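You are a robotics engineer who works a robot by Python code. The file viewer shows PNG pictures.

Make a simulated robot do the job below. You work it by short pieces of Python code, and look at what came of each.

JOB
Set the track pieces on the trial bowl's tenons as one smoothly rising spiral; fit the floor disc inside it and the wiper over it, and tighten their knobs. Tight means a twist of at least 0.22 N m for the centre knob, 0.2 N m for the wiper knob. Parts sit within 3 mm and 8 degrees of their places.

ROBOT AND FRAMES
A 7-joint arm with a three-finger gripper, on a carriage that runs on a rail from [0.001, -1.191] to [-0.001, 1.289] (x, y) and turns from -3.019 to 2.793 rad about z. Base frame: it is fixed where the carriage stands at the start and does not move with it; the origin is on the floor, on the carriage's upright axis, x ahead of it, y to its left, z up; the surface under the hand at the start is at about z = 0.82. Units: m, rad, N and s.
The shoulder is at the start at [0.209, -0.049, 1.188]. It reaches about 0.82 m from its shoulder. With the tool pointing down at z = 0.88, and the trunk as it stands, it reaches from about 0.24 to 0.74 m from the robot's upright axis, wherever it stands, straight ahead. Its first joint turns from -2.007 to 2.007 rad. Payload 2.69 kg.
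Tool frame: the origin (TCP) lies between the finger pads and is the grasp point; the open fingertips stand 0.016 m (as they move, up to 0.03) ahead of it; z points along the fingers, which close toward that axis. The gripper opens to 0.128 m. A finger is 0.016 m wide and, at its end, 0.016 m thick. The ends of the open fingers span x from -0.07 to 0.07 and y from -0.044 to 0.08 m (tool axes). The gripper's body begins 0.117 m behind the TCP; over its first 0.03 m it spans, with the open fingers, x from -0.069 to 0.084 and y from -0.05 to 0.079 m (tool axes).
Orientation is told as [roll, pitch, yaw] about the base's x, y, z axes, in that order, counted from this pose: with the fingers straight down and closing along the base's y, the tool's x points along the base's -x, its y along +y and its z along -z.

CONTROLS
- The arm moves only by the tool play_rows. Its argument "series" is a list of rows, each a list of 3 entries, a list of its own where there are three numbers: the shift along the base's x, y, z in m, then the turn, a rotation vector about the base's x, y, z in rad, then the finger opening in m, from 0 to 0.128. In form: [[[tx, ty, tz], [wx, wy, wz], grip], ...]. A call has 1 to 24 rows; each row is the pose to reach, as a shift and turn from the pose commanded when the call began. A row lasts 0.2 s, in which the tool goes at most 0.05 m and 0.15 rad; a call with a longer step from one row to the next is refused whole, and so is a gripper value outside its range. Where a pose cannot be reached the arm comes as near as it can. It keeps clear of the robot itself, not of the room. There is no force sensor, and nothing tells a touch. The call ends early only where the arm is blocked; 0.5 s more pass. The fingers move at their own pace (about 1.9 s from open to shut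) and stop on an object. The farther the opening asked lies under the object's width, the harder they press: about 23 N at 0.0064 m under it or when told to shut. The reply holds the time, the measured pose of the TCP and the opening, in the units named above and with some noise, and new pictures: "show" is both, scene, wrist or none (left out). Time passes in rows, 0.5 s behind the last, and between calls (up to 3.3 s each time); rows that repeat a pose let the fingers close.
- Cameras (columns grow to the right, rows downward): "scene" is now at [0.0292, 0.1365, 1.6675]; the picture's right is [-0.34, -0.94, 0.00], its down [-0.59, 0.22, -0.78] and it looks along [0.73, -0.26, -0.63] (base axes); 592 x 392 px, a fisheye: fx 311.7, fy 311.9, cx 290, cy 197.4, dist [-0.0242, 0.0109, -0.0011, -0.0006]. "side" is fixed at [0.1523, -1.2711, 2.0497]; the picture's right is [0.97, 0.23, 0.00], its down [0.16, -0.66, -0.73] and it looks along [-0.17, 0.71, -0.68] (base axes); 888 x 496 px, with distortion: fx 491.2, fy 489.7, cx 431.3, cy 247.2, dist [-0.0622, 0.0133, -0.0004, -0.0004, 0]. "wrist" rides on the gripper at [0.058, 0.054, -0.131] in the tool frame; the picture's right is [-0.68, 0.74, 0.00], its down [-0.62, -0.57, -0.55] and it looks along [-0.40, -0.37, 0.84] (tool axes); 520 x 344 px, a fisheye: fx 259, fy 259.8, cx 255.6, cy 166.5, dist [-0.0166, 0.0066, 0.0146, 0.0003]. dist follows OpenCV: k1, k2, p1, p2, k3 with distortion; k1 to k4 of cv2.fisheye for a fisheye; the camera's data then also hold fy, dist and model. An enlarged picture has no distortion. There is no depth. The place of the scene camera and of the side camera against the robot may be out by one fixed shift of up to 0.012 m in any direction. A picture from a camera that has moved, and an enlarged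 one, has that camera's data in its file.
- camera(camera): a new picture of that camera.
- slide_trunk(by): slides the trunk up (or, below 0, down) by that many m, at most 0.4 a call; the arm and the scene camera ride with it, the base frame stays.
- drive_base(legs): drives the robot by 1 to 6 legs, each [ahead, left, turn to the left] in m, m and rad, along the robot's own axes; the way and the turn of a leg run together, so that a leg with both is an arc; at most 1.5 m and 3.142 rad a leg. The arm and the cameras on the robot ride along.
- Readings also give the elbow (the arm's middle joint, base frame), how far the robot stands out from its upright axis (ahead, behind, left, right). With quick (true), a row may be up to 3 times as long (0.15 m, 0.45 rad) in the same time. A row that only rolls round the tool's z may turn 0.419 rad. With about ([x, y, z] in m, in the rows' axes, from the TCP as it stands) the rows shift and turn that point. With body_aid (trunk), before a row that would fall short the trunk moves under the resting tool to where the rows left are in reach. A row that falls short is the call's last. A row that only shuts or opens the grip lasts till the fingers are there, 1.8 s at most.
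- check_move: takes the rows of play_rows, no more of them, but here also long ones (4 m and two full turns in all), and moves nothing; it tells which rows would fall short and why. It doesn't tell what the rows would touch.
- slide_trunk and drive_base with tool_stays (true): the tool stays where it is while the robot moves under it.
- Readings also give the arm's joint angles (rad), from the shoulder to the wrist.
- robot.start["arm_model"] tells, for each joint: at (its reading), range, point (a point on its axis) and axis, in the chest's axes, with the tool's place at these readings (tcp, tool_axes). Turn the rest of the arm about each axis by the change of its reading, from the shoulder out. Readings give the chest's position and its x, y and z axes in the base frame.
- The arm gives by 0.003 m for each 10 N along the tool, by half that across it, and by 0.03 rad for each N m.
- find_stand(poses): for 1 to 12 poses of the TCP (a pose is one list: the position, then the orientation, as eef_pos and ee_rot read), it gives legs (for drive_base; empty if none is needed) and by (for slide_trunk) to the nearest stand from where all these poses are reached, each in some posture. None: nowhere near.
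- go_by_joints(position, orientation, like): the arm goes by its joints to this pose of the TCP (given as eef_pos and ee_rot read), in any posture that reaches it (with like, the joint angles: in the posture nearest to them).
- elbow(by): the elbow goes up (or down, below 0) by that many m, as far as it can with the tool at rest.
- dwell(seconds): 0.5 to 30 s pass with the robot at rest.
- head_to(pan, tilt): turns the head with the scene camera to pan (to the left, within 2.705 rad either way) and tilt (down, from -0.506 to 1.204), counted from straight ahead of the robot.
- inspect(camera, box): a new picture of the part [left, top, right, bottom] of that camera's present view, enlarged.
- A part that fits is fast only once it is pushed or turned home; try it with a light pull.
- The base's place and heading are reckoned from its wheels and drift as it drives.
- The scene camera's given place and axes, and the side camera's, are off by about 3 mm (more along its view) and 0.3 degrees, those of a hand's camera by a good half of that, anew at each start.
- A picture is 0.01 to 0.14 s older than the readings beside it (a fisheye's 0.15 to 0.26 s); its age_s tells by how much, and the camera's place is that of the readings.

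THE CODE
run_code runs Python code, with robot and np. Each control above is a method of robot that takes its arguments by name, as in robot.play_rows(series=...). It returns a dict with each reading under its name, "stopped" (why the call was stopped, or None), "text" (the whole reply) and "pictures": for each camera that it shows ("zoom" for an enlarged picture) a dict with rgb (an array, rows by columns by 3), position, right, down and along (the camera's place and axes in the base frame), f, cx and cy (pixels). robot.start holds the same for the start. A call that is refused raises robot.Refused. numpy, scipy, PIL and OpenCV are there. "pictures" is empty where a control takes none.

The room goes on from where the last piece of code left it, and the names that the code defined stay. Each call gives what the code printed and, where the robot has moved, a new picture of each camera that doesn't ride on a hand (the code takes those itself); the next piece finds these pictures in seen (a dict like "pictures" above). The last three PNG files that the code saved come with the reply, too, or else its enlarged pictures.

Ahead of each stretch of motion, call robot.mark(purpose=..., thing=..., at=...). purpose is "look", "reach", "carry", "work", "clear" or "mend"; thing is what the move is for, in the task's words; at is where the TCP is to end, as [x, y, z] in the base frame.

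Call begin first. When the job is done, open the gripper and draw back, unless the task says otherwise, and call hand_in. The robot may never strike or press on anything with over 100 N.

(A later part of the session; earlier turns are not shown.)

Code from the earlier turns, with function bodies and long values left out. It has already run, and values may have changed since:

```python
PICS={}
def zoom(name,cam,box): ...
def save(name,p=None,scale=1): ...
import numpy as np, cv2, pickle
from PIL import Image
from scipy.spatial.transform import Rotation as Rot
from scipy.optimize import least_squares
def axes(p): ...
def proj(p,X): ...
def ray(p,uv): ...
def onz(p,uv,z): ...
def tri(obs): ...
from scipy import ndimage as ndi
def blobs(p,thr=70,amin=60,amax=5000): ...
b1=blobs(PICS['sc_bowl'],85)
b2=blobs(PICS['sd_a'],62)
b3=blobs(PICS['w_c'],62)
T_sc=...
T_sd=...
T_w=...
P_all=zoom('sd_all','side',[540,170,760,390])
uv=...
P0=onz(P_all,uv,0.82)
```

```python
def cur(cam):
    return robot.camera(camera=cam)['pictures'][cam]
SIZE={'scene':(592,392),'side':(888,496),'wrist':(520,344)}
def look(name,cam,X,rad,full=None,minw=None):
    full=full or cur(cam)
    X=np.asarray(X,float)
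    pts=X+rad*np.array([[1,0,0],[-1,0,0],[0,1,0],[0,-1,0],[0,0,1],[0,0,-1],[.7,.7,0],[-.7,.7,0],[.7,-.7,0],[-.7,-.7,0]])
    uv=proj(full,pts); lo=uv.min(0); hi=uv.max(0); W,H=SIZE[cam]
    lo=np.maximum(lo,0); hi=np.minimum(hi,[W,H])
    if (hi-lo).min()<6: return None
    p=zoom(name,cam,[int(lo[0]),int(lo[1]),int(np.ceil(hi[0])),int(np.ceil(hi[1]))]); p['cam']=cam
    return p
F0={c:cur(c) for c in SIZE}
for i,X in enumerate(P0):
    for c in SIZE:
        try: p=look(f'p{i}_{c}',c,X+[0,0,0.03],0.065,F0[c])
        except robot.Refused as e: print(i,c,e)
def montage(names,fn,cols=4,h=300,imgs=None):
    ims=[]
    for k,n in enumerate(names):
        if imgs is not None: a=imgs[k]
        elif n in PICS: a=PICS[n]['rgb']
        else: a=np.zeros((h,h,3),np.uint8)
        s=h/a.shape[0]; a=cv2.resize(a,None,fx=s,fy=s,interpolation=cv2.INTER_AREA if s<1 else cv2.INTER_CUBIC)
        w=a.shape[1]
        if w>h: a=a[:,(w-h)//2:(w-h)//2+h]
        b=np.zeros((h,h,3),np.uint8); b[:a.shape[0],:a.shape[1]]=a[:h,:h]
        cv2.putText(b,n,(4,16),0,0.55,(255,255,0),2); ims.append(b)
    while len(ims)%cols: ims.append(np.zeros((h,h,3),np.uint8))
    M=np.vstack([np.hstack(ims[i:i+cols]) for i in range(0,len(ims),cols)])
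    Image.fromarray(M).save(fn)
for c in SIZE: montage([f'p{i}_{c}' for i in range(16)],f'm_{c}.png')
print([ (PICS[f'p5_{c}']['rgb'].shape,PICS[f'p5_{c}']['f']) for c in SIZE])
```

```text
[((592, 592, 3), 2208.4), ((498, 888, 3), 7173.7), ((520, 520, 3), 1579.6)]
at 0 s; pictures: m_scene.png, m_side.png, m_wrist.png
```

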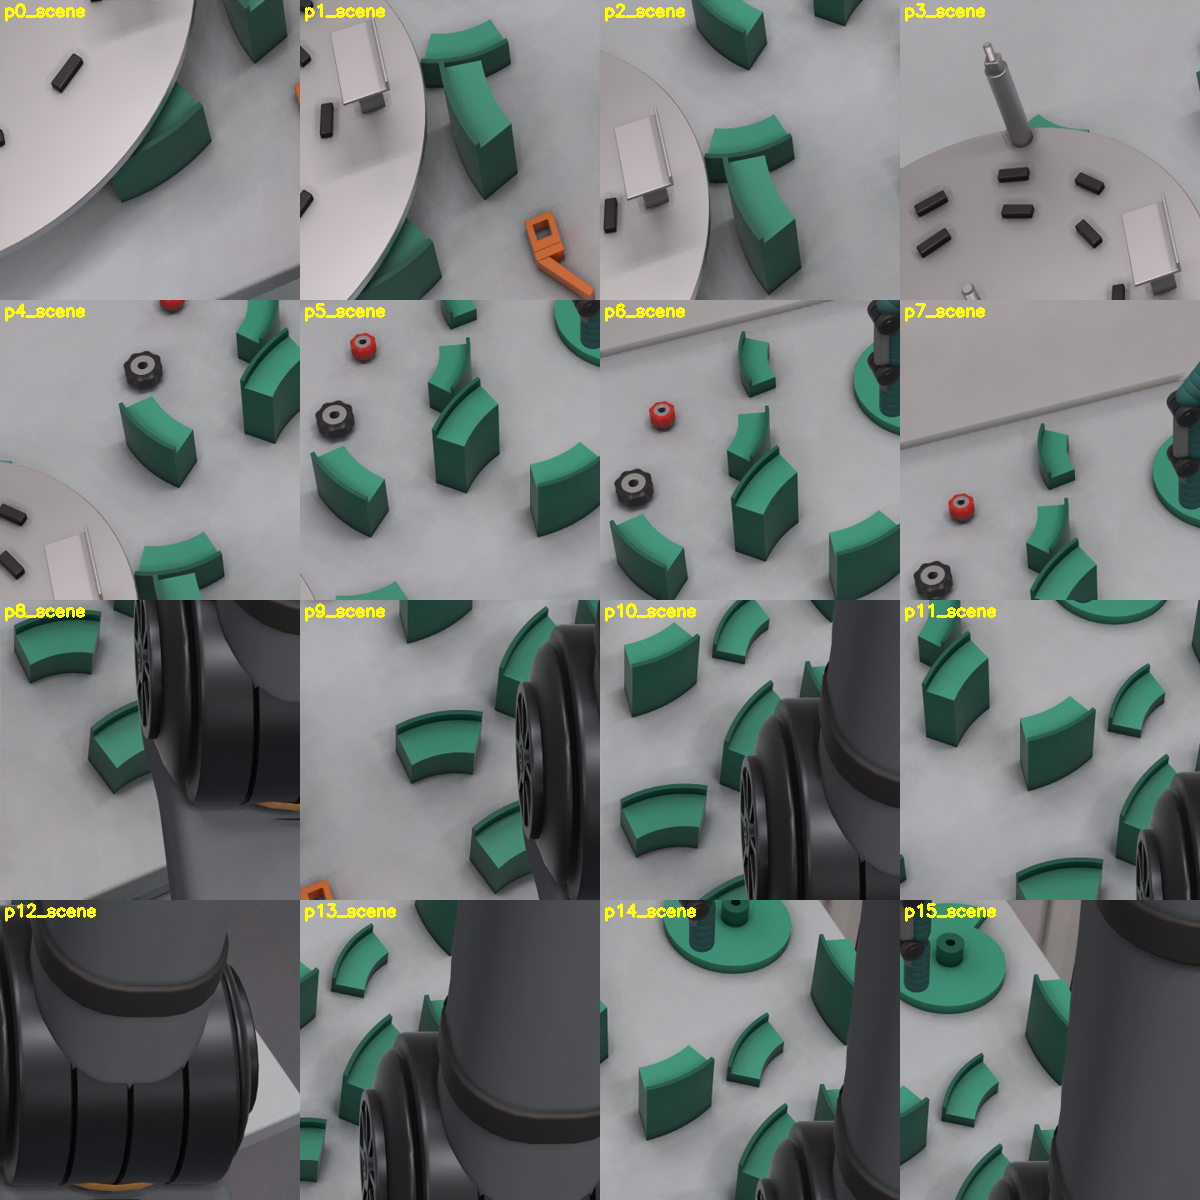

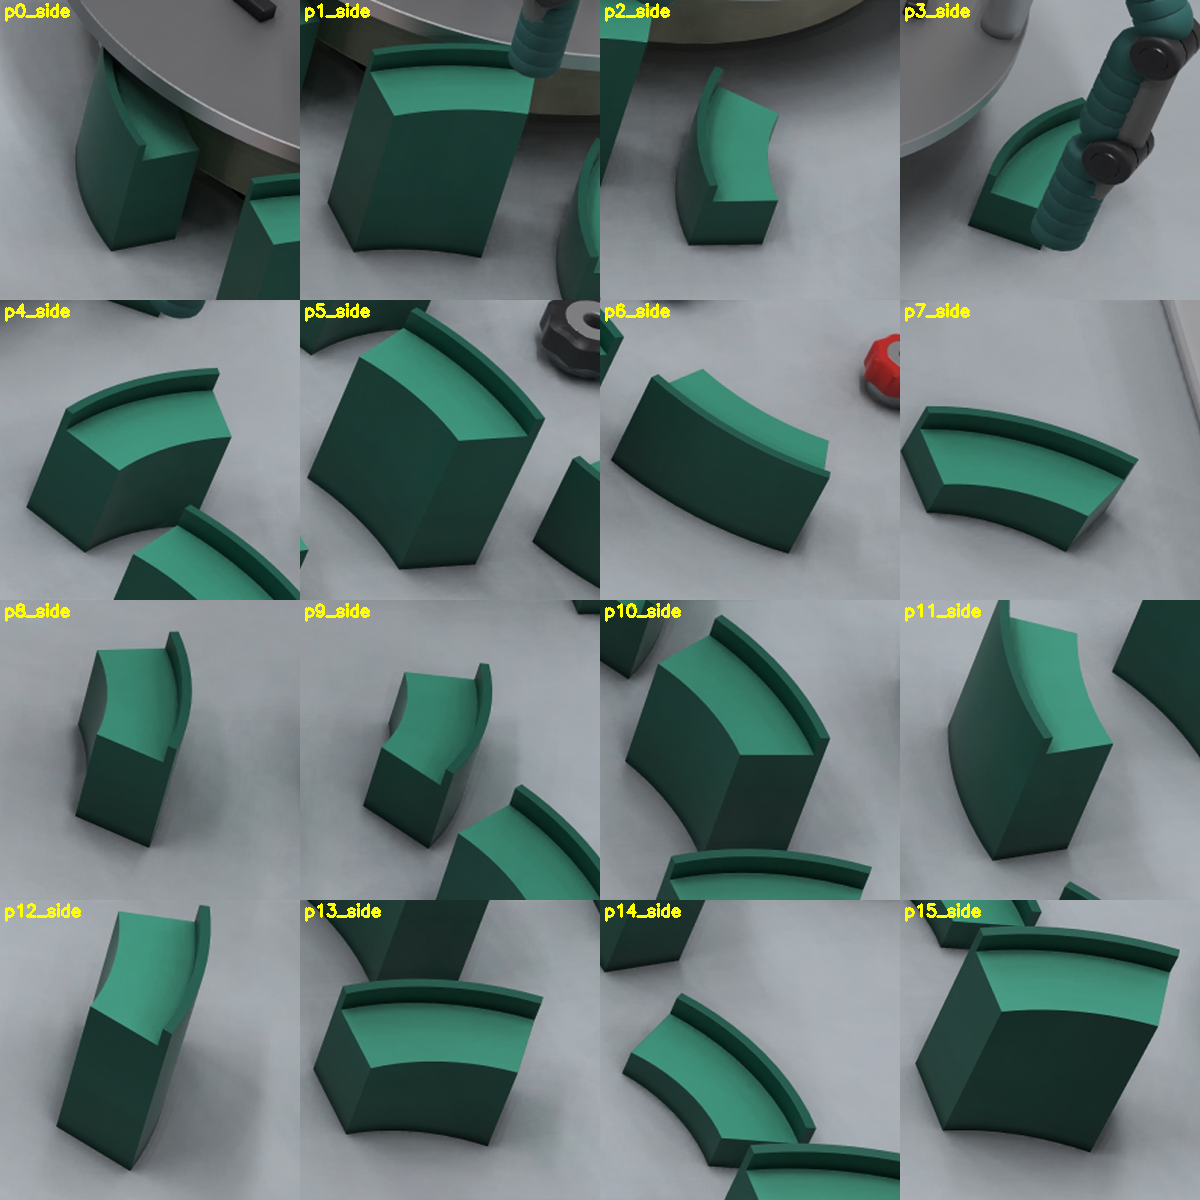

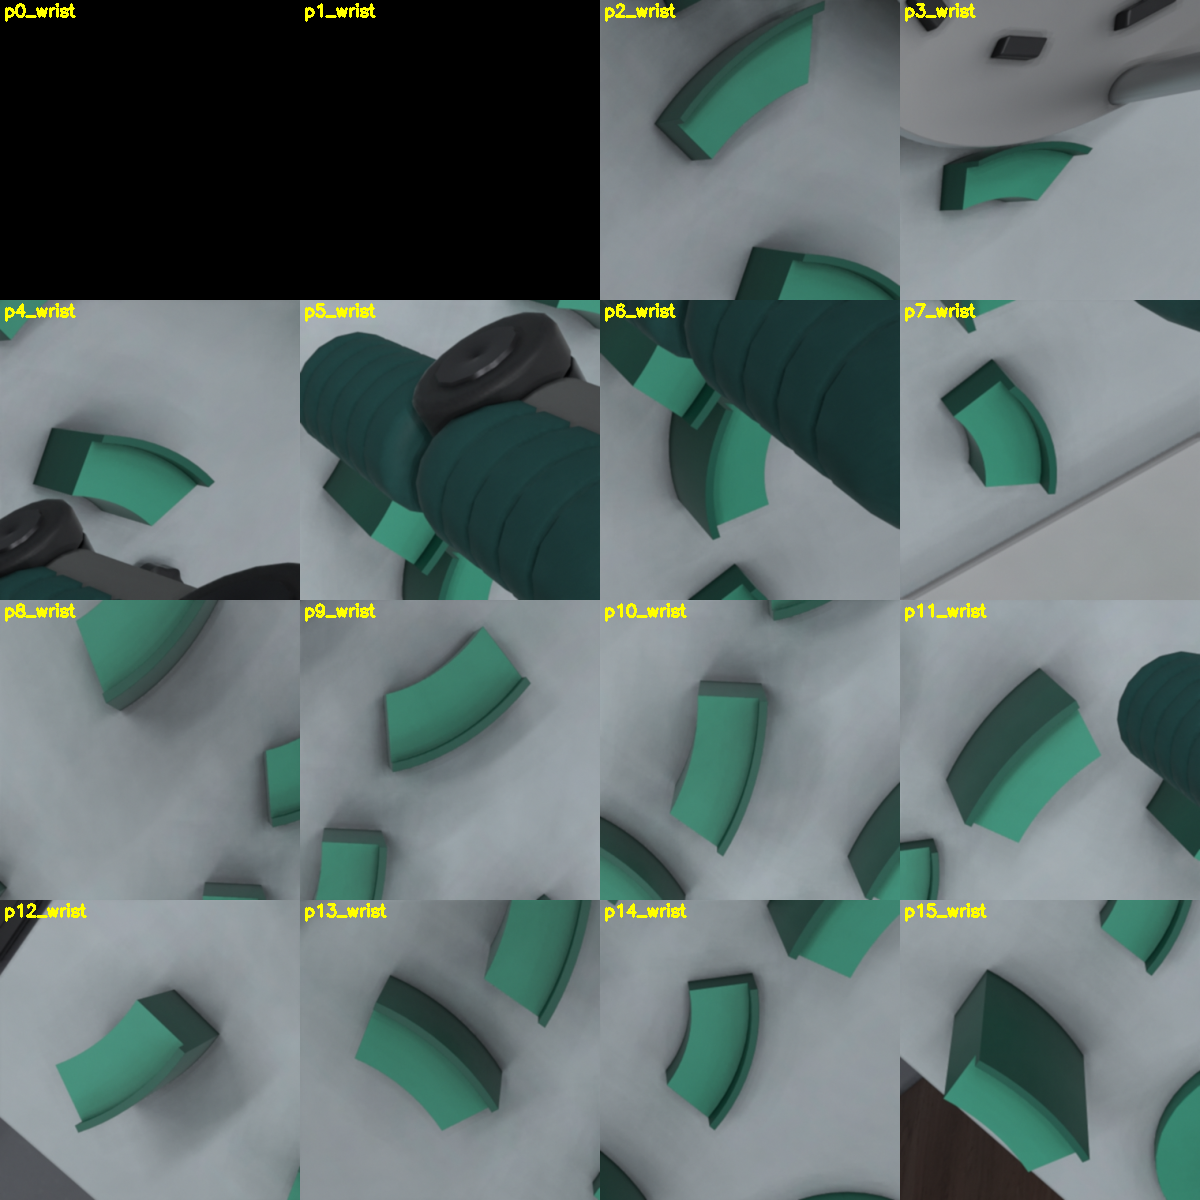

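```python
C={0:dict(Lob=(111,250),Lib=(175,238),Lit=(197,150),Lol=(138,147)),
1:dict(Lob=(328,203),Lib=(354,250),Lit=(393,115),Lol=(373,50),Rib=(482,257),Rit=(527,114)),
2:dict(Lob=(689,244),Lib=(762,243),Lit=(777,200),Lol=(711,186),Rit=(778,113),Rol=(718,66)),
3:dict(Lob=(968,225),Lib=(1040,249),Lol=(992,176),Rol=(1083,98)),
4:dict(Lob=(27,507),Lib=(85,551),Lit=(120,470),Lol=(66,409),Rit=(231,437),Rol=(218,368)),
5:dict(Lib=(308,478),Lit=(360,357),Lol=(415,308),Rib=(400,569),Rob=(475,563),Rit=(458,440),Rol=(544,418)),
6:dict(Rob=(612,460),Rol=(652,378),Rit=(703,369),Lob=(788,553),Lol=(829,477),Lit=(829,441)),
7:dict(Lob=(900,452),Lib=(927,511),Lit=(943,484),Lol=(927,406),Rib=(1066,551),Rit=(1088,516),Rol=(1138,459)),
8:dict(Rib=(76,815),Rob=(150,847),Rit=(97,734),Rol=(176,749),Lit=(98,650),Lol=(178,632)),
9:dict(Rib=(363,805),Rob=(429,848),Rit=(382,746),Rol=(453,772),Lit=(405,672),Lol=(489,664)),
10:dict(Lib=(625,761),Lit=(659,664),Lol=(721,615),Rit=(740,755),Rol=(829,739)),
11:dict(Lob=(993,860),Lib=(1067,848),Lit=(1112,743),Lol=(1046,739),Rit=(1077,633)),
12:dict(Rib=(57,1126),Rob=(131,1170),Rit=(90,1006),Rol=(171,1033),Lit=(119,912),Lol=(209,906)),
13:dict(Lob=(314,1069),Lib=(347,1134),Lit=(371,1068),Lol=(343,986),Rib=(488,1145),Rit=(517,1072),Rol=(543,997)),
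14:dict(Lib=(622,1073),Lit=(631,1053),Lol=(681,993),Rib=(709,1165),Rit=(720,1138),Rol=(816,1128)),
15:dict(Lob=(916,1063),Lib=(944,1130),Lit=(1002,1011),Lol=(982,927),Rib=(1090,1151),Rit=(1158,1025),Rol=(1179,950))}
s_=300/498
def m2uv(i,xy):
    x=xy[0]-300*(i%4); y=xy[1]-300*(i//4)
    return np.array([(x+117+.5)/s_-.5,(y+.5)/s_-.5])
def corner0(q,g,key):
    x,y,yaw,rm,h=q; L,w,dh,lip,pit=g
    sg=-1 if key[0]=='L' else 1
    a=sg*L/rm/2
    r=rm+pit*a/(2*np.pi)+(w/2 if key[1]=='o' else -w/2)
    z=0 if key[2]=='b' else h+sg*dh/2+(lip if key[2]=='l' else 0)
    c=np.array([x,y])-rm*np.array([np.cos(yaw),np.sin(yaw)])
    return np.array([c[0]+r*np.cos(yaw-a),c[1]+r*np.sin(yaw-a),0.82+z])
yaw0=np.radians([200,110,180,135,130,55,240,85,10,0,45,205,0,100,55,100])
def res(v):
    g=np.r_[v[:4],0.03]; out=[]
    for i in range(16):
        q=v[4+5*i:9+5*i]
        for k,xy in C[i].items(): out+=list(proj(PICS[f'p{i}_side'],corner0(q,g,k))-m2uv(i,xy))
        out.append((q[3]-0.1)*20)
    return np.array(out)
v0=np.r_[0.06,0.03,0.004,0.008,np.c_[P0[:,:2],yaw0,np.full(16,.1),np.full(16,.04)].ravel()]
s=least_squares(res,v0,x_scale='jac'); print(s.x[:4],np.sqrt(np.mean(s.fun**2)))
Q0=s.x[4:].reshape(16,5)
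for i in np.argsort(Q0[:,4]): print(i,Q0[i,:2],round(np.degrees(Q0[i,2]),1),Q0[i,3:])
```

```text
[0.0587 0.0292 0.0042 0.0091] 0.9387587912360665
14 [ 0.58   -0.1722] 32.0 [0.069  0.0134]
7 [ 0.8211 -0.067 ] 75.9 [0.0751 0.0179]
3 [0.6435 0.2414] 140.4 [0.0735 0.0217]
2 [0.5035 0.0992] 173.9 [0.0792 0.0261]
9 [ 0.4326 -0.0408] -15.3 [0.0862 0.0307]
6 [ 0.7124 -0.0327] 237.7 [0.0908 0.0349]
13 [ 0.4708 -0.2093] 93.9 [0.0912 0.039 ]
8 [ 0.3423 -0.0654] -2.2 [0.096  0.0429]
4 [0.6166 0.0891] 117.1 [0.0933 0.0474]
0 [0.36   0.1871] 192.0 [0.1    0.0508]
10 [ 0.4612 -0.131 ] 29.2 [0.1009 0.0559]
11 [ 0.551  -0.0838] 188.7 [0.105  0.0602]
12 [ 0.3481 -0.228 ] -12.7 [0.1104 0.0643]
5 [ 0.6273 -0.0188] 33.7 [0.108  0.0684]
15 [ 0.5968 -0.2681] 90.1 [0.115  0.0729]
1 [0.4316 0.1067] 96.7 [0.1217 0.0767]
at 0 s; pictures: none, as the robot has not moved
```

```python
ORDER=[14,7,3,2,9,6,13,8,4,0,10,11,12,5,15,1]
look('t_side','side',[0.42,0.33,0.905],0.06,F0['side'])
look('t_side2','side',[0.52,0.19,0.905],0.04,F0['side'])
Xw=onz(P_all,[256,198],0.825); Xk=onz(P_all,[492,228],0.83); Xr=onz(P_all,[550,257],0.83); Xd=onz(P_all,[548,392],0.83)
print(Xw,Xk,Xr,Xd)
for n,X,rad in [('wip',Xw,0.04),('kb',Xk,0.025),('kr',Xr,0.025),('disc',Xd,0.09)]:
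    for c in SIZE: look(f'{n}_{c}',c,X,rad,F0[c])
zoom('post_scene','scene',[170,252,198,292]); zoom('cpost_scene','scene',[170,312,192,336])
montage(['wip_side','wip_scene','kb_side','kb_scene','kr_side','kr_scene','post_scene','cpost_scene','disc_side'],'m1.png',cols=3,h=440)
save('t_side');save('t_side2')
```

```text
[0.3431 0.0768 0.825 ] [0.7085 0.0878 0.83  ] [0.7876 0.0423 0.83  ] [ 0.7431 -0.227   0.83  ]
at 0 s; pictures: m1.png, t_side.png, t_side2.png
```

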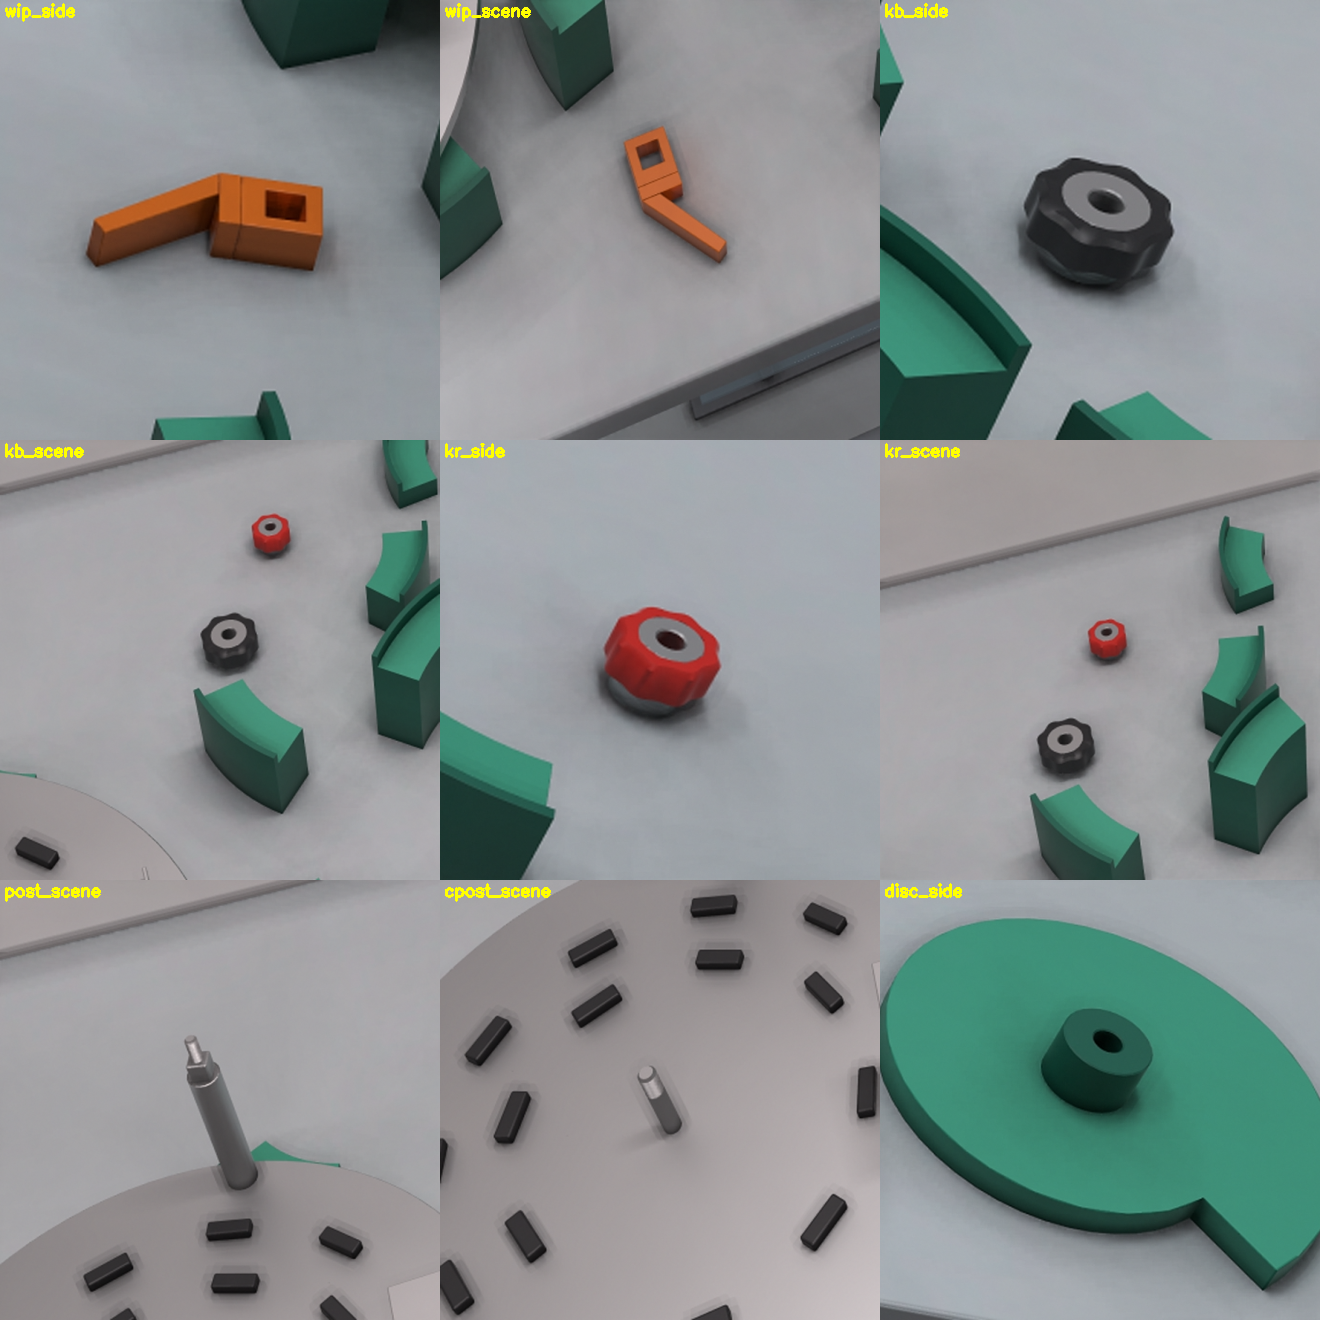

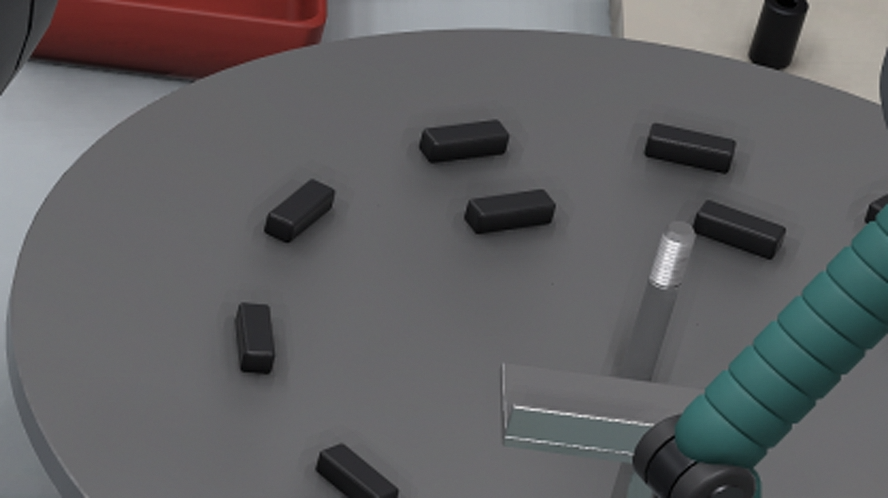

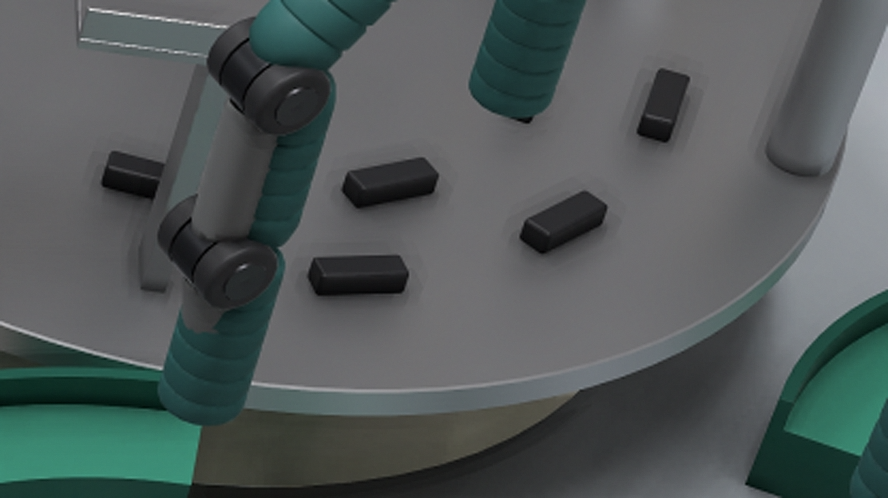

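```python
src2='''
from scipy import ndimage as ndi
def Rz(a):
    c,s=np.cos(a),np.sin(a); return np.array([[c,-s,0],[s,c,0],[0,0,1.]])
def corr(p,d):
    # d: shift(3) and small turn(3), in the camera's own axes
    A=axes(p); q=dict(p); q['position']=p['position']+d[:3]@A
    B=Rot.from_rotvec(d[3:6]).as_matrix().T@A
    q['right'],q['down'],q['along']=B
    return q
def spiral_edges(r0,pit,L,n=16):
    b=pit/(2*np.pi); s=np.arange(n+1)*L
    return (np.sqrt(r0*r0+2*b*s)-r0)/b
def piece_verts(k,G,n=8):
    # own frame: origin under the middle of the arc, x outward, rising toward -y
    th=spiral_edges(G['r0'],G['pit'],G['L']); b=G['pit']/(2*np.pi)
    tm=(th[k]+th[k+1])/2; rm=G['r0']+b*tm; g=G['gap']/rm/2
    t=np.linspace(th[k]+g,th[k+1]-g,n+1); r=G['r0']+b*t
    s=(r*r-G['r0']**2)/(2*b); h=G['h0']+G['dh']*s/G['L']; w=G['w']/2
    sec=[(-w,0*h),(w,0*h),(w,h+G['lip']),(w-G['lt'],h+G['lip']),(w-G['lt'],h+G['bank']),(-w,h)]
    V=np.zeros((n+1,6,3))
    for j,(dr,z) in enumerate(sec):
        V[:,j,0]=(r+dr)*np.cos(tm-t)-rm; V[:,j,1]=(r+dr)*np.sin(tm-t); V[:,j,2]=z
    return V.reshape(-1,3)
def piece_topo(n=8):
    E=[];F=[]
    for i in range(n):
        for j in range(6):
            a,b,c,d=i*6+j,i*6+(j+1)%6,(i+1)*6+(j+1)%6,(i+1)*6+j
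            F+=[(a,b,c),(a,c,d)]
            E+=[(a,d,.5)]
    for o in (0,n*6):
        F+=[(o,o+1,o+4),(o,o+4,o+5),(o+1,o+2,o+3),(o+1,o+3,o+4)]
        for j,m in enumerate([5,4,1,1,5,4]):
            for u in (np.arange(m)+1)/(m+1): E.append((o+j,o+(j+1)%6,u))
    return np.array(E),np.array(F)
PE,PF=piece_topo()
def box_verts(lx,ly,h):
    return np.array([[x*lx/2,y*ly/2,z*h] for z in (0,1) for x,y in ((-1,-1),(1,-1),(1,1),(-1,1))])
BF=np.array([(0,1,2),(0,2,3),(4,5,6),(4,6,7)]+[t for i in range(4) for t in ((i,(i+1)%4,(i+1)%4+4),(i,(i+1)%4+4,i+4))])
BE=np.array([(o+i,o+(i+1)%4,u) for o in (0,4) for i in range(4) for u in ((.35,.65) if i%2==0 else (.2,.4,.6,.8))]+[(i,i+4,.5) for i in range(4)])
def samples(V,E):
    a=V[E[:,0].astype(int)]; b=V[E[:,1].astype(int)]
    return a+(b-a)*E[:,2:3],(b-a)/np.maximum(np.linalg.norm(b-a,axis=1,keepdims=True),1e-9)
def hidden(P,C,T,eps=0.0007):
    d=C-P; D=np.linalg.norm(d,axis=1,keepdims=True); d=d/D
    e1=T[:,1]-T[:,0]; e2=T[:,2]-T[:,0]
    h=np.cross(d[:,None],e2[None]); a=(h*e1[None]).sum(-1); a=np.where(abs(a)<1e-14,1e-14,a)
    s=P[:,None]-T[None,:,0]; u=(s*h).sum(-1)/a; q=np.cross(s,e1[None]); v=(q*d[:,None]).sum(-1)/a; t=(q*e2[None]).sum(-1)/a
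    return ((u>=0)&(v>=0)&(u+v<=1)&(t>eps)&(t<D)).any(1)
def find_edges(p,P,T,rng,ming=5,sign=None):
    # search across each edge sample by +-rng (m); gives pixel, normal, m per pixel, ok
    uv=proj(p,P); t=proj(p,P+T*1e-3)-uv; tl=np.linalg.norm(t,axis=1,keepdims=True); t=t/np.maximum(tl,1e-9); n=np.c_[-t[:,1],t[:,0]]
    d=P-p['position']; d/=np.linalg.norm(d,axis=1,keepdims=True); N=np.cross(d,T); nn=np.linalg.norm(N,axis=1,keepdims=True); N/=np.maximum(nn,1e-9)
    ppm=((proj(p,P+N*1e-3)-uv)*n).sum(1)*1e3; n=n*np.sign(ppm)[:,None]; ppm=np.maximum(abs(ppm),1e-3)
    if '_s' not in p: p['_s']=cv2.GaussianBlur(p['rgb'].astype(np.float32),(0,0),0.8)
    im=p['_s']; H,W=im.shape[:2]; K=41
    R=np.maximum(rng*ppm,2.5); o=np.linspace(-1,1,K)[None]*R[:,None]
    def prof(o):
        acc=0
        for k in (-2,-1,0,1,2):
            q=uv[:,None]+o[...,None]*n[:,None]+k*t[:,None]*np.clip(ppm*3e-4,.5,1.5)[:,None,None]
            acc=acc+cv2.remap(im,q[...,0].astype(np.float32),q[...,1].astype(np.float32),cv2.INTER_LINEAR,borderMode=cv2.BORDER_REPLICATE)
        return acc/5
    dg=prof(o+1)-prof(o-1); g=np.linalg.norm(dg,axis=-1)
    pk=np.zeros_like(g,bool); pk[:,1:-1]=(g[:,1:-1]>=g[:,2:])&(g[:,1:-1]>g[:,:-2])
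    sc=np.where(pk,np.sqrt(g)*np.exp(-0.7*np.linspace(-1,1,K)**2)[None],0); j=sc.argmax(1); I=np.arange(len(P)); jj=np.clip(j,1,K-2)
    gm=g[I,jj]; wgt=np.clip(g-0.7*gm[:,None],0,None)*(abs(o-o[I,jj][:,None])<3.0)
    off=(wgt*o).sum(1)/np.maximum(wgt.sum(1),1e-9)
    m=uv+off[:,None]*n
    ok=(sc[I,j]>0)&(gm>ming)&(m[:,0]>3)&(m[:,0]<W-4)&(m[:,1]>3)&(m[:,1]<H-4)&(nn[:,0]>0.2)&(((P-p['position'])@axes(p)[2])>0.01)
    return m,n,ppm,ok
def draw(p,P,col=(255,0,0),im=None,s=1):
    if im is None: im=cv2.resize(p['rgb'],None,fx=s,fy=s,interpolation=cv2.INTER_CUBIC)
    for u in (proj(p,P)+.5)*s-.5:
        if np.all(abs(u)<5000): cv2.circle(im,(int(round(u[0]*4)),int(round(u[1]*4))),6,col,-1,cv2.LINE_AA,2)
    return im
'''
open('geo2.py','w').write(src2); exec(src2)
RANK={i:k for k,i in enumerate(ORDER)}
CW={9:dict(Rit=(386,694),Rol=(394,772),Lit=(483,627),Lol=(530,682)),10:dict(Rit=(671,812),Rol=(723,855),Lib=(701,681),Lob=(762,684)),
14:dict(Rit=(668,1083),Rol=(714,1130),Lib=(688,982),Lob=(752,973)),7:dict(Rit=(986,486),Rol=(1055,493),Lib=(941,398),Lob=(993,359)),
4:dict(Rit=(153,525),Rol=(214,482),Lib=(34,484),Lob=(53,428)),12:dict(Rit=(56,1065),Rol=(79,1132),Lib=(175,989),Lob=(219,1034),Lit=(138,1000)),
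15:dict(Lob=(988,969),Lit=(944,1098),Rit=(1030,1172),Rol=(1089,1160),Rob=(1083,1055))}
CS={9:dict(Lib=(411,783),Lit=(412,761),Lol=(396,719),Rib=(472,774),Rit=(476,752),Rol=(482,712)),14:dict(Lob=(727,1080),Lib=(759,1086),Rol=(767,1013),Rib=(783,1048)),
4:dict(Rol=(119,403),Rit=(152,396),Lob=(180,487),Lib=(197,460)),5:dict(Lob=(436,483),Lib=(466,492),Rol=(479,378),Rib=(499,456)),1:dict(Lob=(487,199),Lib=(517,169))}
def m2(i,xy,n): return (np.array([xy[0]-300*(i%4),xy[1]-300*(i//4)])+.5)*n/300-.5
def cidx(k): return (0 if k[0]=='L' else 48)+{'ib':0,'ob':1,'ol':2,'it':5}[k[1:]]
GK=['r0','pit','L','gap','w','h0','dh','lip','lt','bank']
G=dict(r0=0.065,pit=0.03,L=0.061,gap=0.002,w=0.029,h0=0.011,dh=0.0042,lip=0.009,lt=0.003,bank=0.0)
CAMS=['scene','side','wrist']
def tenon_pose(k,G,B):
    th=spiral_edges(G['r0'],G['pit'],G['L']); tm=(th[k]+th[k+1])/2; rm=G['r0']+G['pit']/(2*np.pi)*tm; a=B[3]-tm
    return np.array([B[0]+rm*np.cos(a),B[1]+rm*np.sin(a),B[2]]),a
def unpack(v):
    return dict(zip(GK,v[:10])),v[10],v[11:15],{c:v[15+6*i:21+6*i] for i,c in enumerate(CAMS)},v[33:81].reshape(16,3)
def res(v):
    g,zt,B,D,Q=unpack(v); out=[]
    for i in range(16):
        V=piece_verts(RANK[i],g)@Rz(Q[i,2]).T+[Q[i,0],Q[i,1],zt]
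        for c,CC,f in (('side',C,m2uv),('wrist',CW,lambda i,xy:m2(i,xy,520)),('scene',CS,lambda i,xy:m2(i,xy,592))):
            if i in CC:
                p=corr(PICS[f'p{i}_{c}'],D[c])
                for k,xy in CC[i].items():
                    X=V[cidx(k)]; out+=list(np.cross(X-p['position'],ray(p,f(i,xy)))/0.0005)
    for c,n,TT in (('scene','sc_bowl',dict(enumerate(T_sc))),('side','sd_a',T_sd),('wrist','w_c',T_w)):
        p=corr(PICS[n],D[c])
        for k,uv in TT.items():
            X=tenon_pose(k,g,B)[0]+[0,0,0.003]; out+=list(np.cross(X-p['position'],ray(p,uv))/0.0005)
    for c,sp,sr in (('scene',.008,.005),('side',.008,.005),('wrist',.0017,.003)): out+=list(D[c][:3]/sp)+list(D[c][3:]/sr)
    out+=[(g['lt']-.003)/1e-4,g['bank']/1e-4]
    return np.array(out)
v0=np.r_[[G[k] for k in GK],0.82,0.465,0.29,0.902,np.radians(140),np.zeros(18),Q0[:,:3].ravel()]
s=least_squares(res,v0,x_scale='jac',loss='soft_l1'); v1=s.x
G,zt,B,D,Q=unpack(v1); print(G,zt,B,D,np.sqrt(np.mean(s.fun**2)),sep='\n')
```

```text
{'r0': np.float64(0.06792223193695318), 'pit': np.float64(0.03100829651893251), 'L': np.float64(0.05995564907578657), 'gap': np.float64(0.0016325233227698647), 'w': np.float64(0.029008115573949205), 'h0': np.float64(0.011264002810877246), 'dh': np.float64(0.004203647809308433), 'lip': np.float64(0.008996959701012865), 'lt': np.float64(0.003), 'bank': np.float64(-7.788771756902938e-24)}
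0.8229063567803746
[0.4665 0.286  0.9002 2.4425]
{'scene': array([-0.0027,  0.0112,  0.0016, -0.0001,  0.0089,  0.0045]), 'side': array([ 0.0004,  0.0013,  0.0053,  0.0016, -0.0001,  0.0046]), 'wrist': array([-0.0001,  0.0005, -0.0002,  0.0011,  0.0024, -0.0043])}
0.6766429996497361
at 0 s; pictures: none, as the robot has not moved
```

```python
for j,X in enumerate([[0.42,0.34,0.9],[0.52,0.34,0.9],[0.52,0.23,0.9],[0.42,0.23,0.9]]):
    look(f'tq{j}_scene','scene',X,0.085,F0['scene']); look(f'tq{j}_side','side',X,0.075,F0['side'])
zoom('tq0_wrist','wrist',[400,20,480,100]); zoom('tq1_wrist','wrist',[440,10,510,80])
for n,c in (('tq0_wrist','wrist'),('tq1_wrist','wrist'),('w_c','wrist'),('w_a','wrist'),('sc_bowl','scene'),('sd_a','side'),('t_side','side'),('t_side2','side')): PICS[n]['cam']=c
TP=dict(lx=0.008,ly=0.022,h=0.006,dr=0.0,dyaw=0.0,R=0.165,px=0.,py=0.)
TK=list(TP)
def piece_world(i,g,q,z): return piece_verts(RANK[i],g)@Rz(q[2]).T+[q[0],q[1],z]
def tenon_world(k,g,B,tp):
    X,a=tenon_pose(k,g,B); return (box_verts(tp['lx'],tp['ly'],tp['h'])@Rz(tp['dyaw']).T+[tp['dr'],0,0])@Rz(a).T+X
CA=np.linspace(0,2*np.pi,121); CE=np.array([(i,i+1,0.) for i in range(120)])
def plate_world(B,tp): return np.c_[B[0]+tp['px']+tp['R']*np.cos(CA),B[1]+tp['py']+tp['R']*np.sin(CA),np.full(121,B[2])]
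def objs(v):
    g,zt,B,D,Q=unpack(v); tp=dict(zip(TK,v[81:]))
    O={('p',i):samples(piece_world(i,g,Q[i],zt),PE) for i in range(16)}
    O.update({('t',k):samples(tenon_world(k,g,B,tp),BE) for k in range(16)})
    O[('r',0)]=samples(plate_world(B,tp),CE)
    return O,D
def tris(v):
    g,zt,B,D,Q=unpack(v); tp=dict(zip(TK,v[81:]))
    T={('p',i):piece_world(i,g,Q[i],zt)[PF] for i in range(16)}
    T.update({('t',k):tenon_world(k,g,B,tp)[BF] for k in range(16)})
    c=plate_world(B,tp)[::4]; T[('r',0)]=np.array([[c[0],c[i],c[i+1]] for i in range(1,29)])
    return T
views=[(f'p{i}_{c}',[('p',i)]) for i in range(16) for c in CAMS if f'p{i}_{c}' in PICS and (i,c) not in [(12,'scene'),(13,'scene'),(3,'scene'),(5,'wrist'),(10,'scene'),(15,'scene'),(8,'scene'),(6,'wrist')]]
views+=[('w_a',[('p',8)]),('w_c',[('p',0),('p',1)])]
tv=[('t',k) for k in range(16)]+[('r',0)]
views+=[(n,tv) for n in PICS if n.startswith('tq')]
print(onz(corr(PICS['sc_bowl'],D['scene']),np.array([[118,520],[370,768],[848,300],[600,63]])/1.5,B[2])-B[:3])
def measure(v,rng):
    O,D=objs(v); T=tris(v); M=[]
    for n,keys in views:
        p=corr(PICS[n],D[PICS[n]['cam']])
        for k in keys:
            P,Tg=O[k]; TT=T[k] if k[0]!='p' else np.vstack([t for kk,t in T.items() if kk[0]!='t' and np.linalg.norm(t.mean((0,1))-P.mean(0))<0.2])
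            vis=~hidden(P,p['position'],TT) if k[0]!='r' else np.ones(len(P),bool)
            m,nn,ppm,ok=find_edges(p,P,Tg,rng,ming=6 if k[0]=='p' else 14); PICS[n]['_s']=p['_s']
            I=np.nonzero(vis&ok)[0]
            if len(I): M.append((n,k,I,m[I],nn[I],ppm[I]))
    return M
def res2(v,M):
    O,D=objs(v); out=[]; cp={}
    for n,k,I,m,nn,ppm in M:
        if n not in cp: cp[n]=corr(PICS[n],D[PICS[n]['cam']])
        out.append(((proj(cp[n],O[k][0][I])-m)*nn).sum(1)/ppm/0.0002)
    for c,sp,sr in (('scene',.008,.005),('side',.008,.005),('wrist',.0017,.003)): out.append(np.r_[D[c][:3]/sp,D[c][3:]/sr]*1.0)
    return np.concatenate(out)
```

```text
[[-0.0143  0.154   0.    ]
 [-0.1443  0.0565  0.    ]
 [-0.0273 -0.1535  0.    ]
 [ 0.1434 -0.0606  0.    ]]
at 0 s; pictures: 086_zoom.png, 087_zoom.png, 088_zoom.png
```

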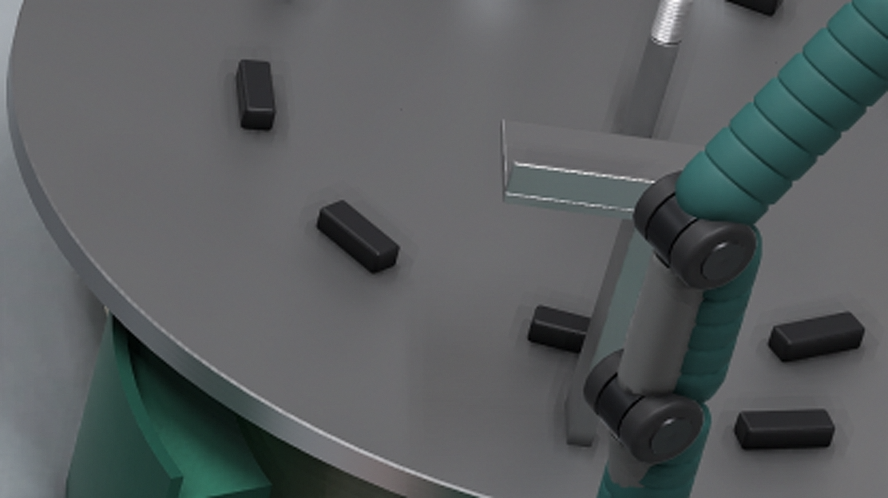

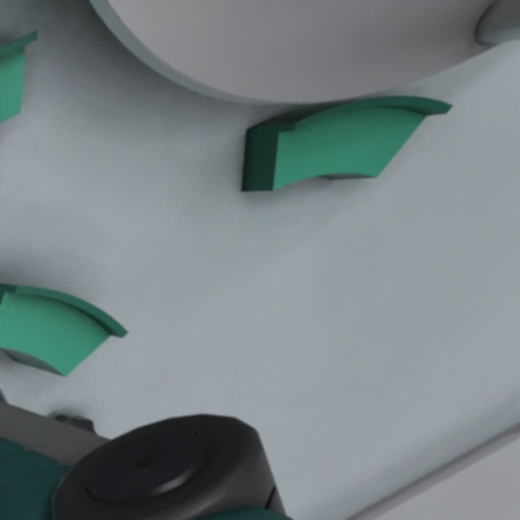

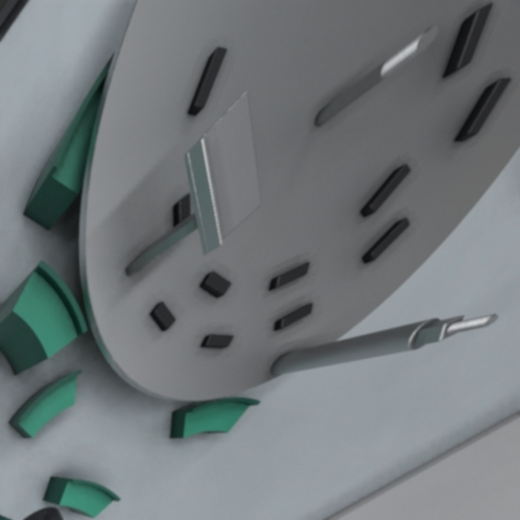

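```python
import time
TP['R']=0.155
v=np.r_[v1,[TP[k] for k in TK]]
def lm(fun,v,steps,it=3,c=1.5):
    for _ in range(it):
        r=fun(v); J=np.stack([(fun(v+np.eye(len(v))[j]*steps[j])-r)/steps[j] for j in range(len(v))],1)
        d=np.zeros(len(v))
        for k in range(8):
            w=1/(1+((r+J@d)/c)**2); H=(J*w[:,None]).T@J; d=-np.linalg.solve(H+1e-9*np.diag(np.diag(H))+1e-6*np.eye(len(v)),(J*w[:,None]).T@r)
        v=v+d
    return v,fun(v),H
t=time.time()
for rng in (0.0015,0.001,0.0008):
    M=measure(v,rng); v,r,H=lm(lambda x:res2(x,M),v,np.full(len(v),1e-6),it=1)
    print(len(r),np.median(abs(r))*0.2,time.time()-t)
G,zt,B,D,Q=unpack(v); TP=dict(zip(TK,v[81:])); v2=v.copy()
print({k:round(float(x),5) for k,x in G.items()},zt,B,D,{k:round(float(x),5) for k,x in TP.items()},sep='\n')
for k,i in enumerate(ORDER): print(k,i,Q[i,:2],np.degrees(Q[i,2]).round(1), 'dist',np.linalg.norm(Q[i,:2]-B[:2]).round(4),'| tenon',tenon_pose(k,G,B)[0][:2],np.degrees(tenon_pose(k,G,B)[1]).round(1))
O,_=objs(v)
def ov(n):
    p=corr(PICS[n],D[PICS[n]['cam']]); im=None
    for nn,k,I,*_ in M:
        if nn==n: im=draw(p,O[k][0][I],im=im)
    return im
ns=['tq0_scene','tq2_scene','tq3_side','p0_side','p0_scene','p3_side','p14_wrist','p14_scene','w_c']
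montage(ns,'m1.png',cols=3,h=480,imgs=[ov(n) for n in ns])
```

```text
4019 0.060534839722687465 5.753948450088501
4001 0.06018411286544433 10.066904067993164
3989 0.06029016740672606 14.640652418136597
{'r0': 0.06811, 'pit': 0.03105, 'L': 0.0601, 'gap': 0.00123, 'w': 0.02964, 'h0': 0.01186, 'dh': 0.00421, 'lip': 0.00898, 'lt': 0.00353, 'bank': 8e-05}
0.8209905407926456
[0.4673 0.2867 0.8995 2.4416]
{'scene': array([-0.0025,  0.0074,  0.0012, -0.0038,  0.0087,  0.0042]), 'side': array([-0.0018,  0.0018,  0.0005,  0.0016,  0.0003,  0.0049]), 'wrist': array([ 0.    ,  0.0003, -0.0002,  0.0003,  0.003 , -0.0039])}
{'lx': 0.00753, 'ly': 0.02151, 'h': 0.0061, 'dr': -1e-05, 'dyaw': 0.00721, 'R': 0.15574, 'px': -0.00013, 'py': -0.00032}
0 14 [ 0.5767 -0.1772] 31.7 dist 0.4766 | tenon [0.4372 0.3501] 115.4
1 7 [ 0.817  -0.0737] 75.3 dist 0.5021 | tenon [0.4955 0.3554] 67.7
2 3 [0.6414 0.2351] 140.0 dist 0.1816 | tenon [0.5396 0.3166] 22.5
3 2 [0.5014 0.0939] 173.7 dist 0.1958 | tenon [0.5441 0.258 ] -20.5
4 9 [ 0.4303 -0.0451] -15.6 dist 0.3338 | tenon [0.508  0.2114] -61.6
5 6 [ 0.7089 -0.0389] 237.2 dist 0.4054 | tenon [0.4502 0.1994] -101.1
6 13 [ 0.4676 -0.2135] 93.3 dist 0.5001 | tenon [0.3976 0.2264] -139.2
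7 8 [ 0.3401 -0.0691] -2.7 dist 0.3778 | tenon [0.3722 0.2798] -175.9
8 4 [0.6141 0.0831] 116.9 dist 0.2509 | tenon [0.3834 0.338 ] -211.4
9 0 [0.359  0.1827] 191.6 dist 0.1501 | tenon [0.426  0.3792] -245.9
10 10 [ 0.4586 -0.135 ] 29.0 dist 0.4217 | tenon [0.4844 0.3895] -279.4
11 11 [ 0.5481 -0.0887] 188.4 dist 0.384 | tenon [0.539  0.3662] -312.0
12 12 [ 0.3454 -0.2314] -13.1 dist 0.5322 | tenon [0.5728 0.3174] -343.7
13 5 [ 0.6244 -0.0246] 33.0 dist 0.3486 | tenon [0.5761 0.2581] -374.7
14 15 [ 0.5929 -0.2731] 89.7 dist 0.5737 | tenon [0.5487 0.2053] -405.0
15 1 [0.4297 0.1022] 96.4 dist 0.1882 | tenon [0.4986 0.1732] -434.6
at 0 s; pictures: m1.png
```

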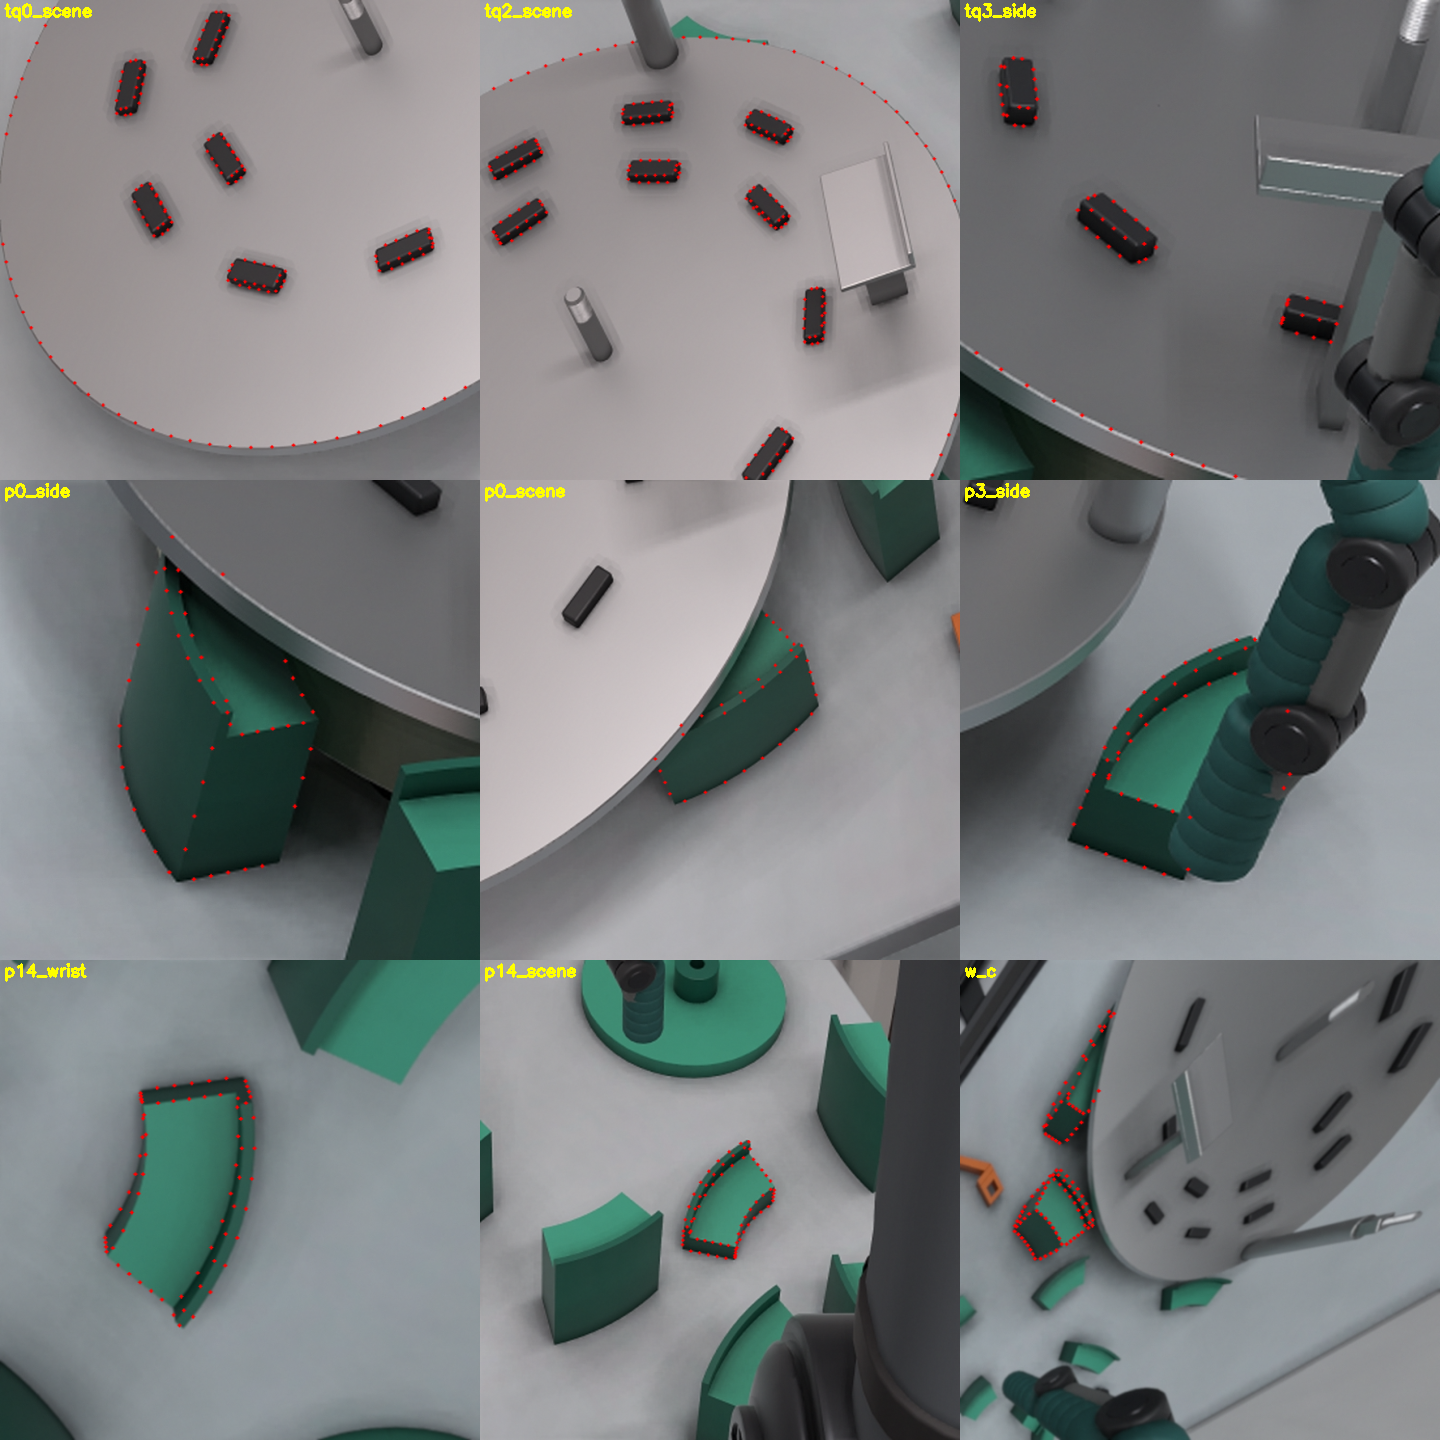

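```python
look('g_side','side',[0.456,-0.138,1.21],0.11,F0['side'])
look('g_scene','scene',[0.456,-0.138,1.21],0.11,F0['scene'])
look('ch_side','side',[0.45,0.17,0.95],0.05,F0['side'])
save('g_side',scale=1.5);save('g_scene',scale=1.5);save('ch_side',scale=1.5)
pc=corr(PICS['sc_bowl2'],D['scene']); pw=corr(PICS['w_c'],D['wrist']); ps=corr(PICS['sd_a'],D['side'])
for n,a,b in [('ch in near15',(548,383),(590,352)),('ch in far',(588,595),(567,160)),('lip top near15',(669,322),(523,421)),('lip top far',(714,528),(490,241)),('ch out far',(721,551),(462,267)),('cpost top',(93,605),(884,62))]:
    X,e=tri([(pc,(np.array(a)+.5)/1.5-.5),(pw,(np.array(b)+.5)/2-.5)]); print(n,X,e*1000,'rel',X-B[:3])
pp=corr(PICS['post_scene'],D['scene'])
for n,a,b in [('wpost top',(191,1041-880),(991,550)),('wpost shoulder',(203,1074-880),(875,577)),('wpost base',(241,1176-880),(632,630))]:
    X,e=tri([(pp,(np.array(a)+.5)*592/440-.5),(pw,(np.array(b)+.5)/2-.5)]); print(n,X,e*1000,'rel',X-B[:3])
```

```text
ch in near15 [0.4665 0.1818 0.9778] [0.1787 0.1787] rel [-0.0008 -0.1049  0.0783]
ch in far [0.4159 0.1821 0.9767] [0.6873 0.6873] rel [-0.0515 -0.1046  0.0773]
lip top near15 [0.4665 0.1535 0.9868] [0.0556 0.0556] rel [-0.0009 -0.1331  0.0873]
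lip top far [0.4159 0.1537 0.9857] [0.3691 0.3691] rel [-0.0515 -0.1329  0.0862]
ch out far [0.4158 0.1535 0.9757] [0.2788 0.2788] rel [-0.0515 -0.1332  0.0762]
cpost top [0.4669 0.2862 0.9493] [0.376 0.376] rel [-0.0004 -0.0005  0.0498]
wpost top [0.6069 0.2487 1.0157] [0.1397 0.1397] rel [ 0.1395 -0.038   0.1162]
wpost shoulder [0.6081 0.2491 0.9883] [0.0189 0.0189] rel [ 0.1407 -0.0375  0.0889]
wpost base [0.6086 0.2497 0.9015] [0.8179 0.8179] rel [ 0.1412 -0.037   0.002 ]
at 0 s; pictures: g_side.png, g_scene.png, ch_side.png
```

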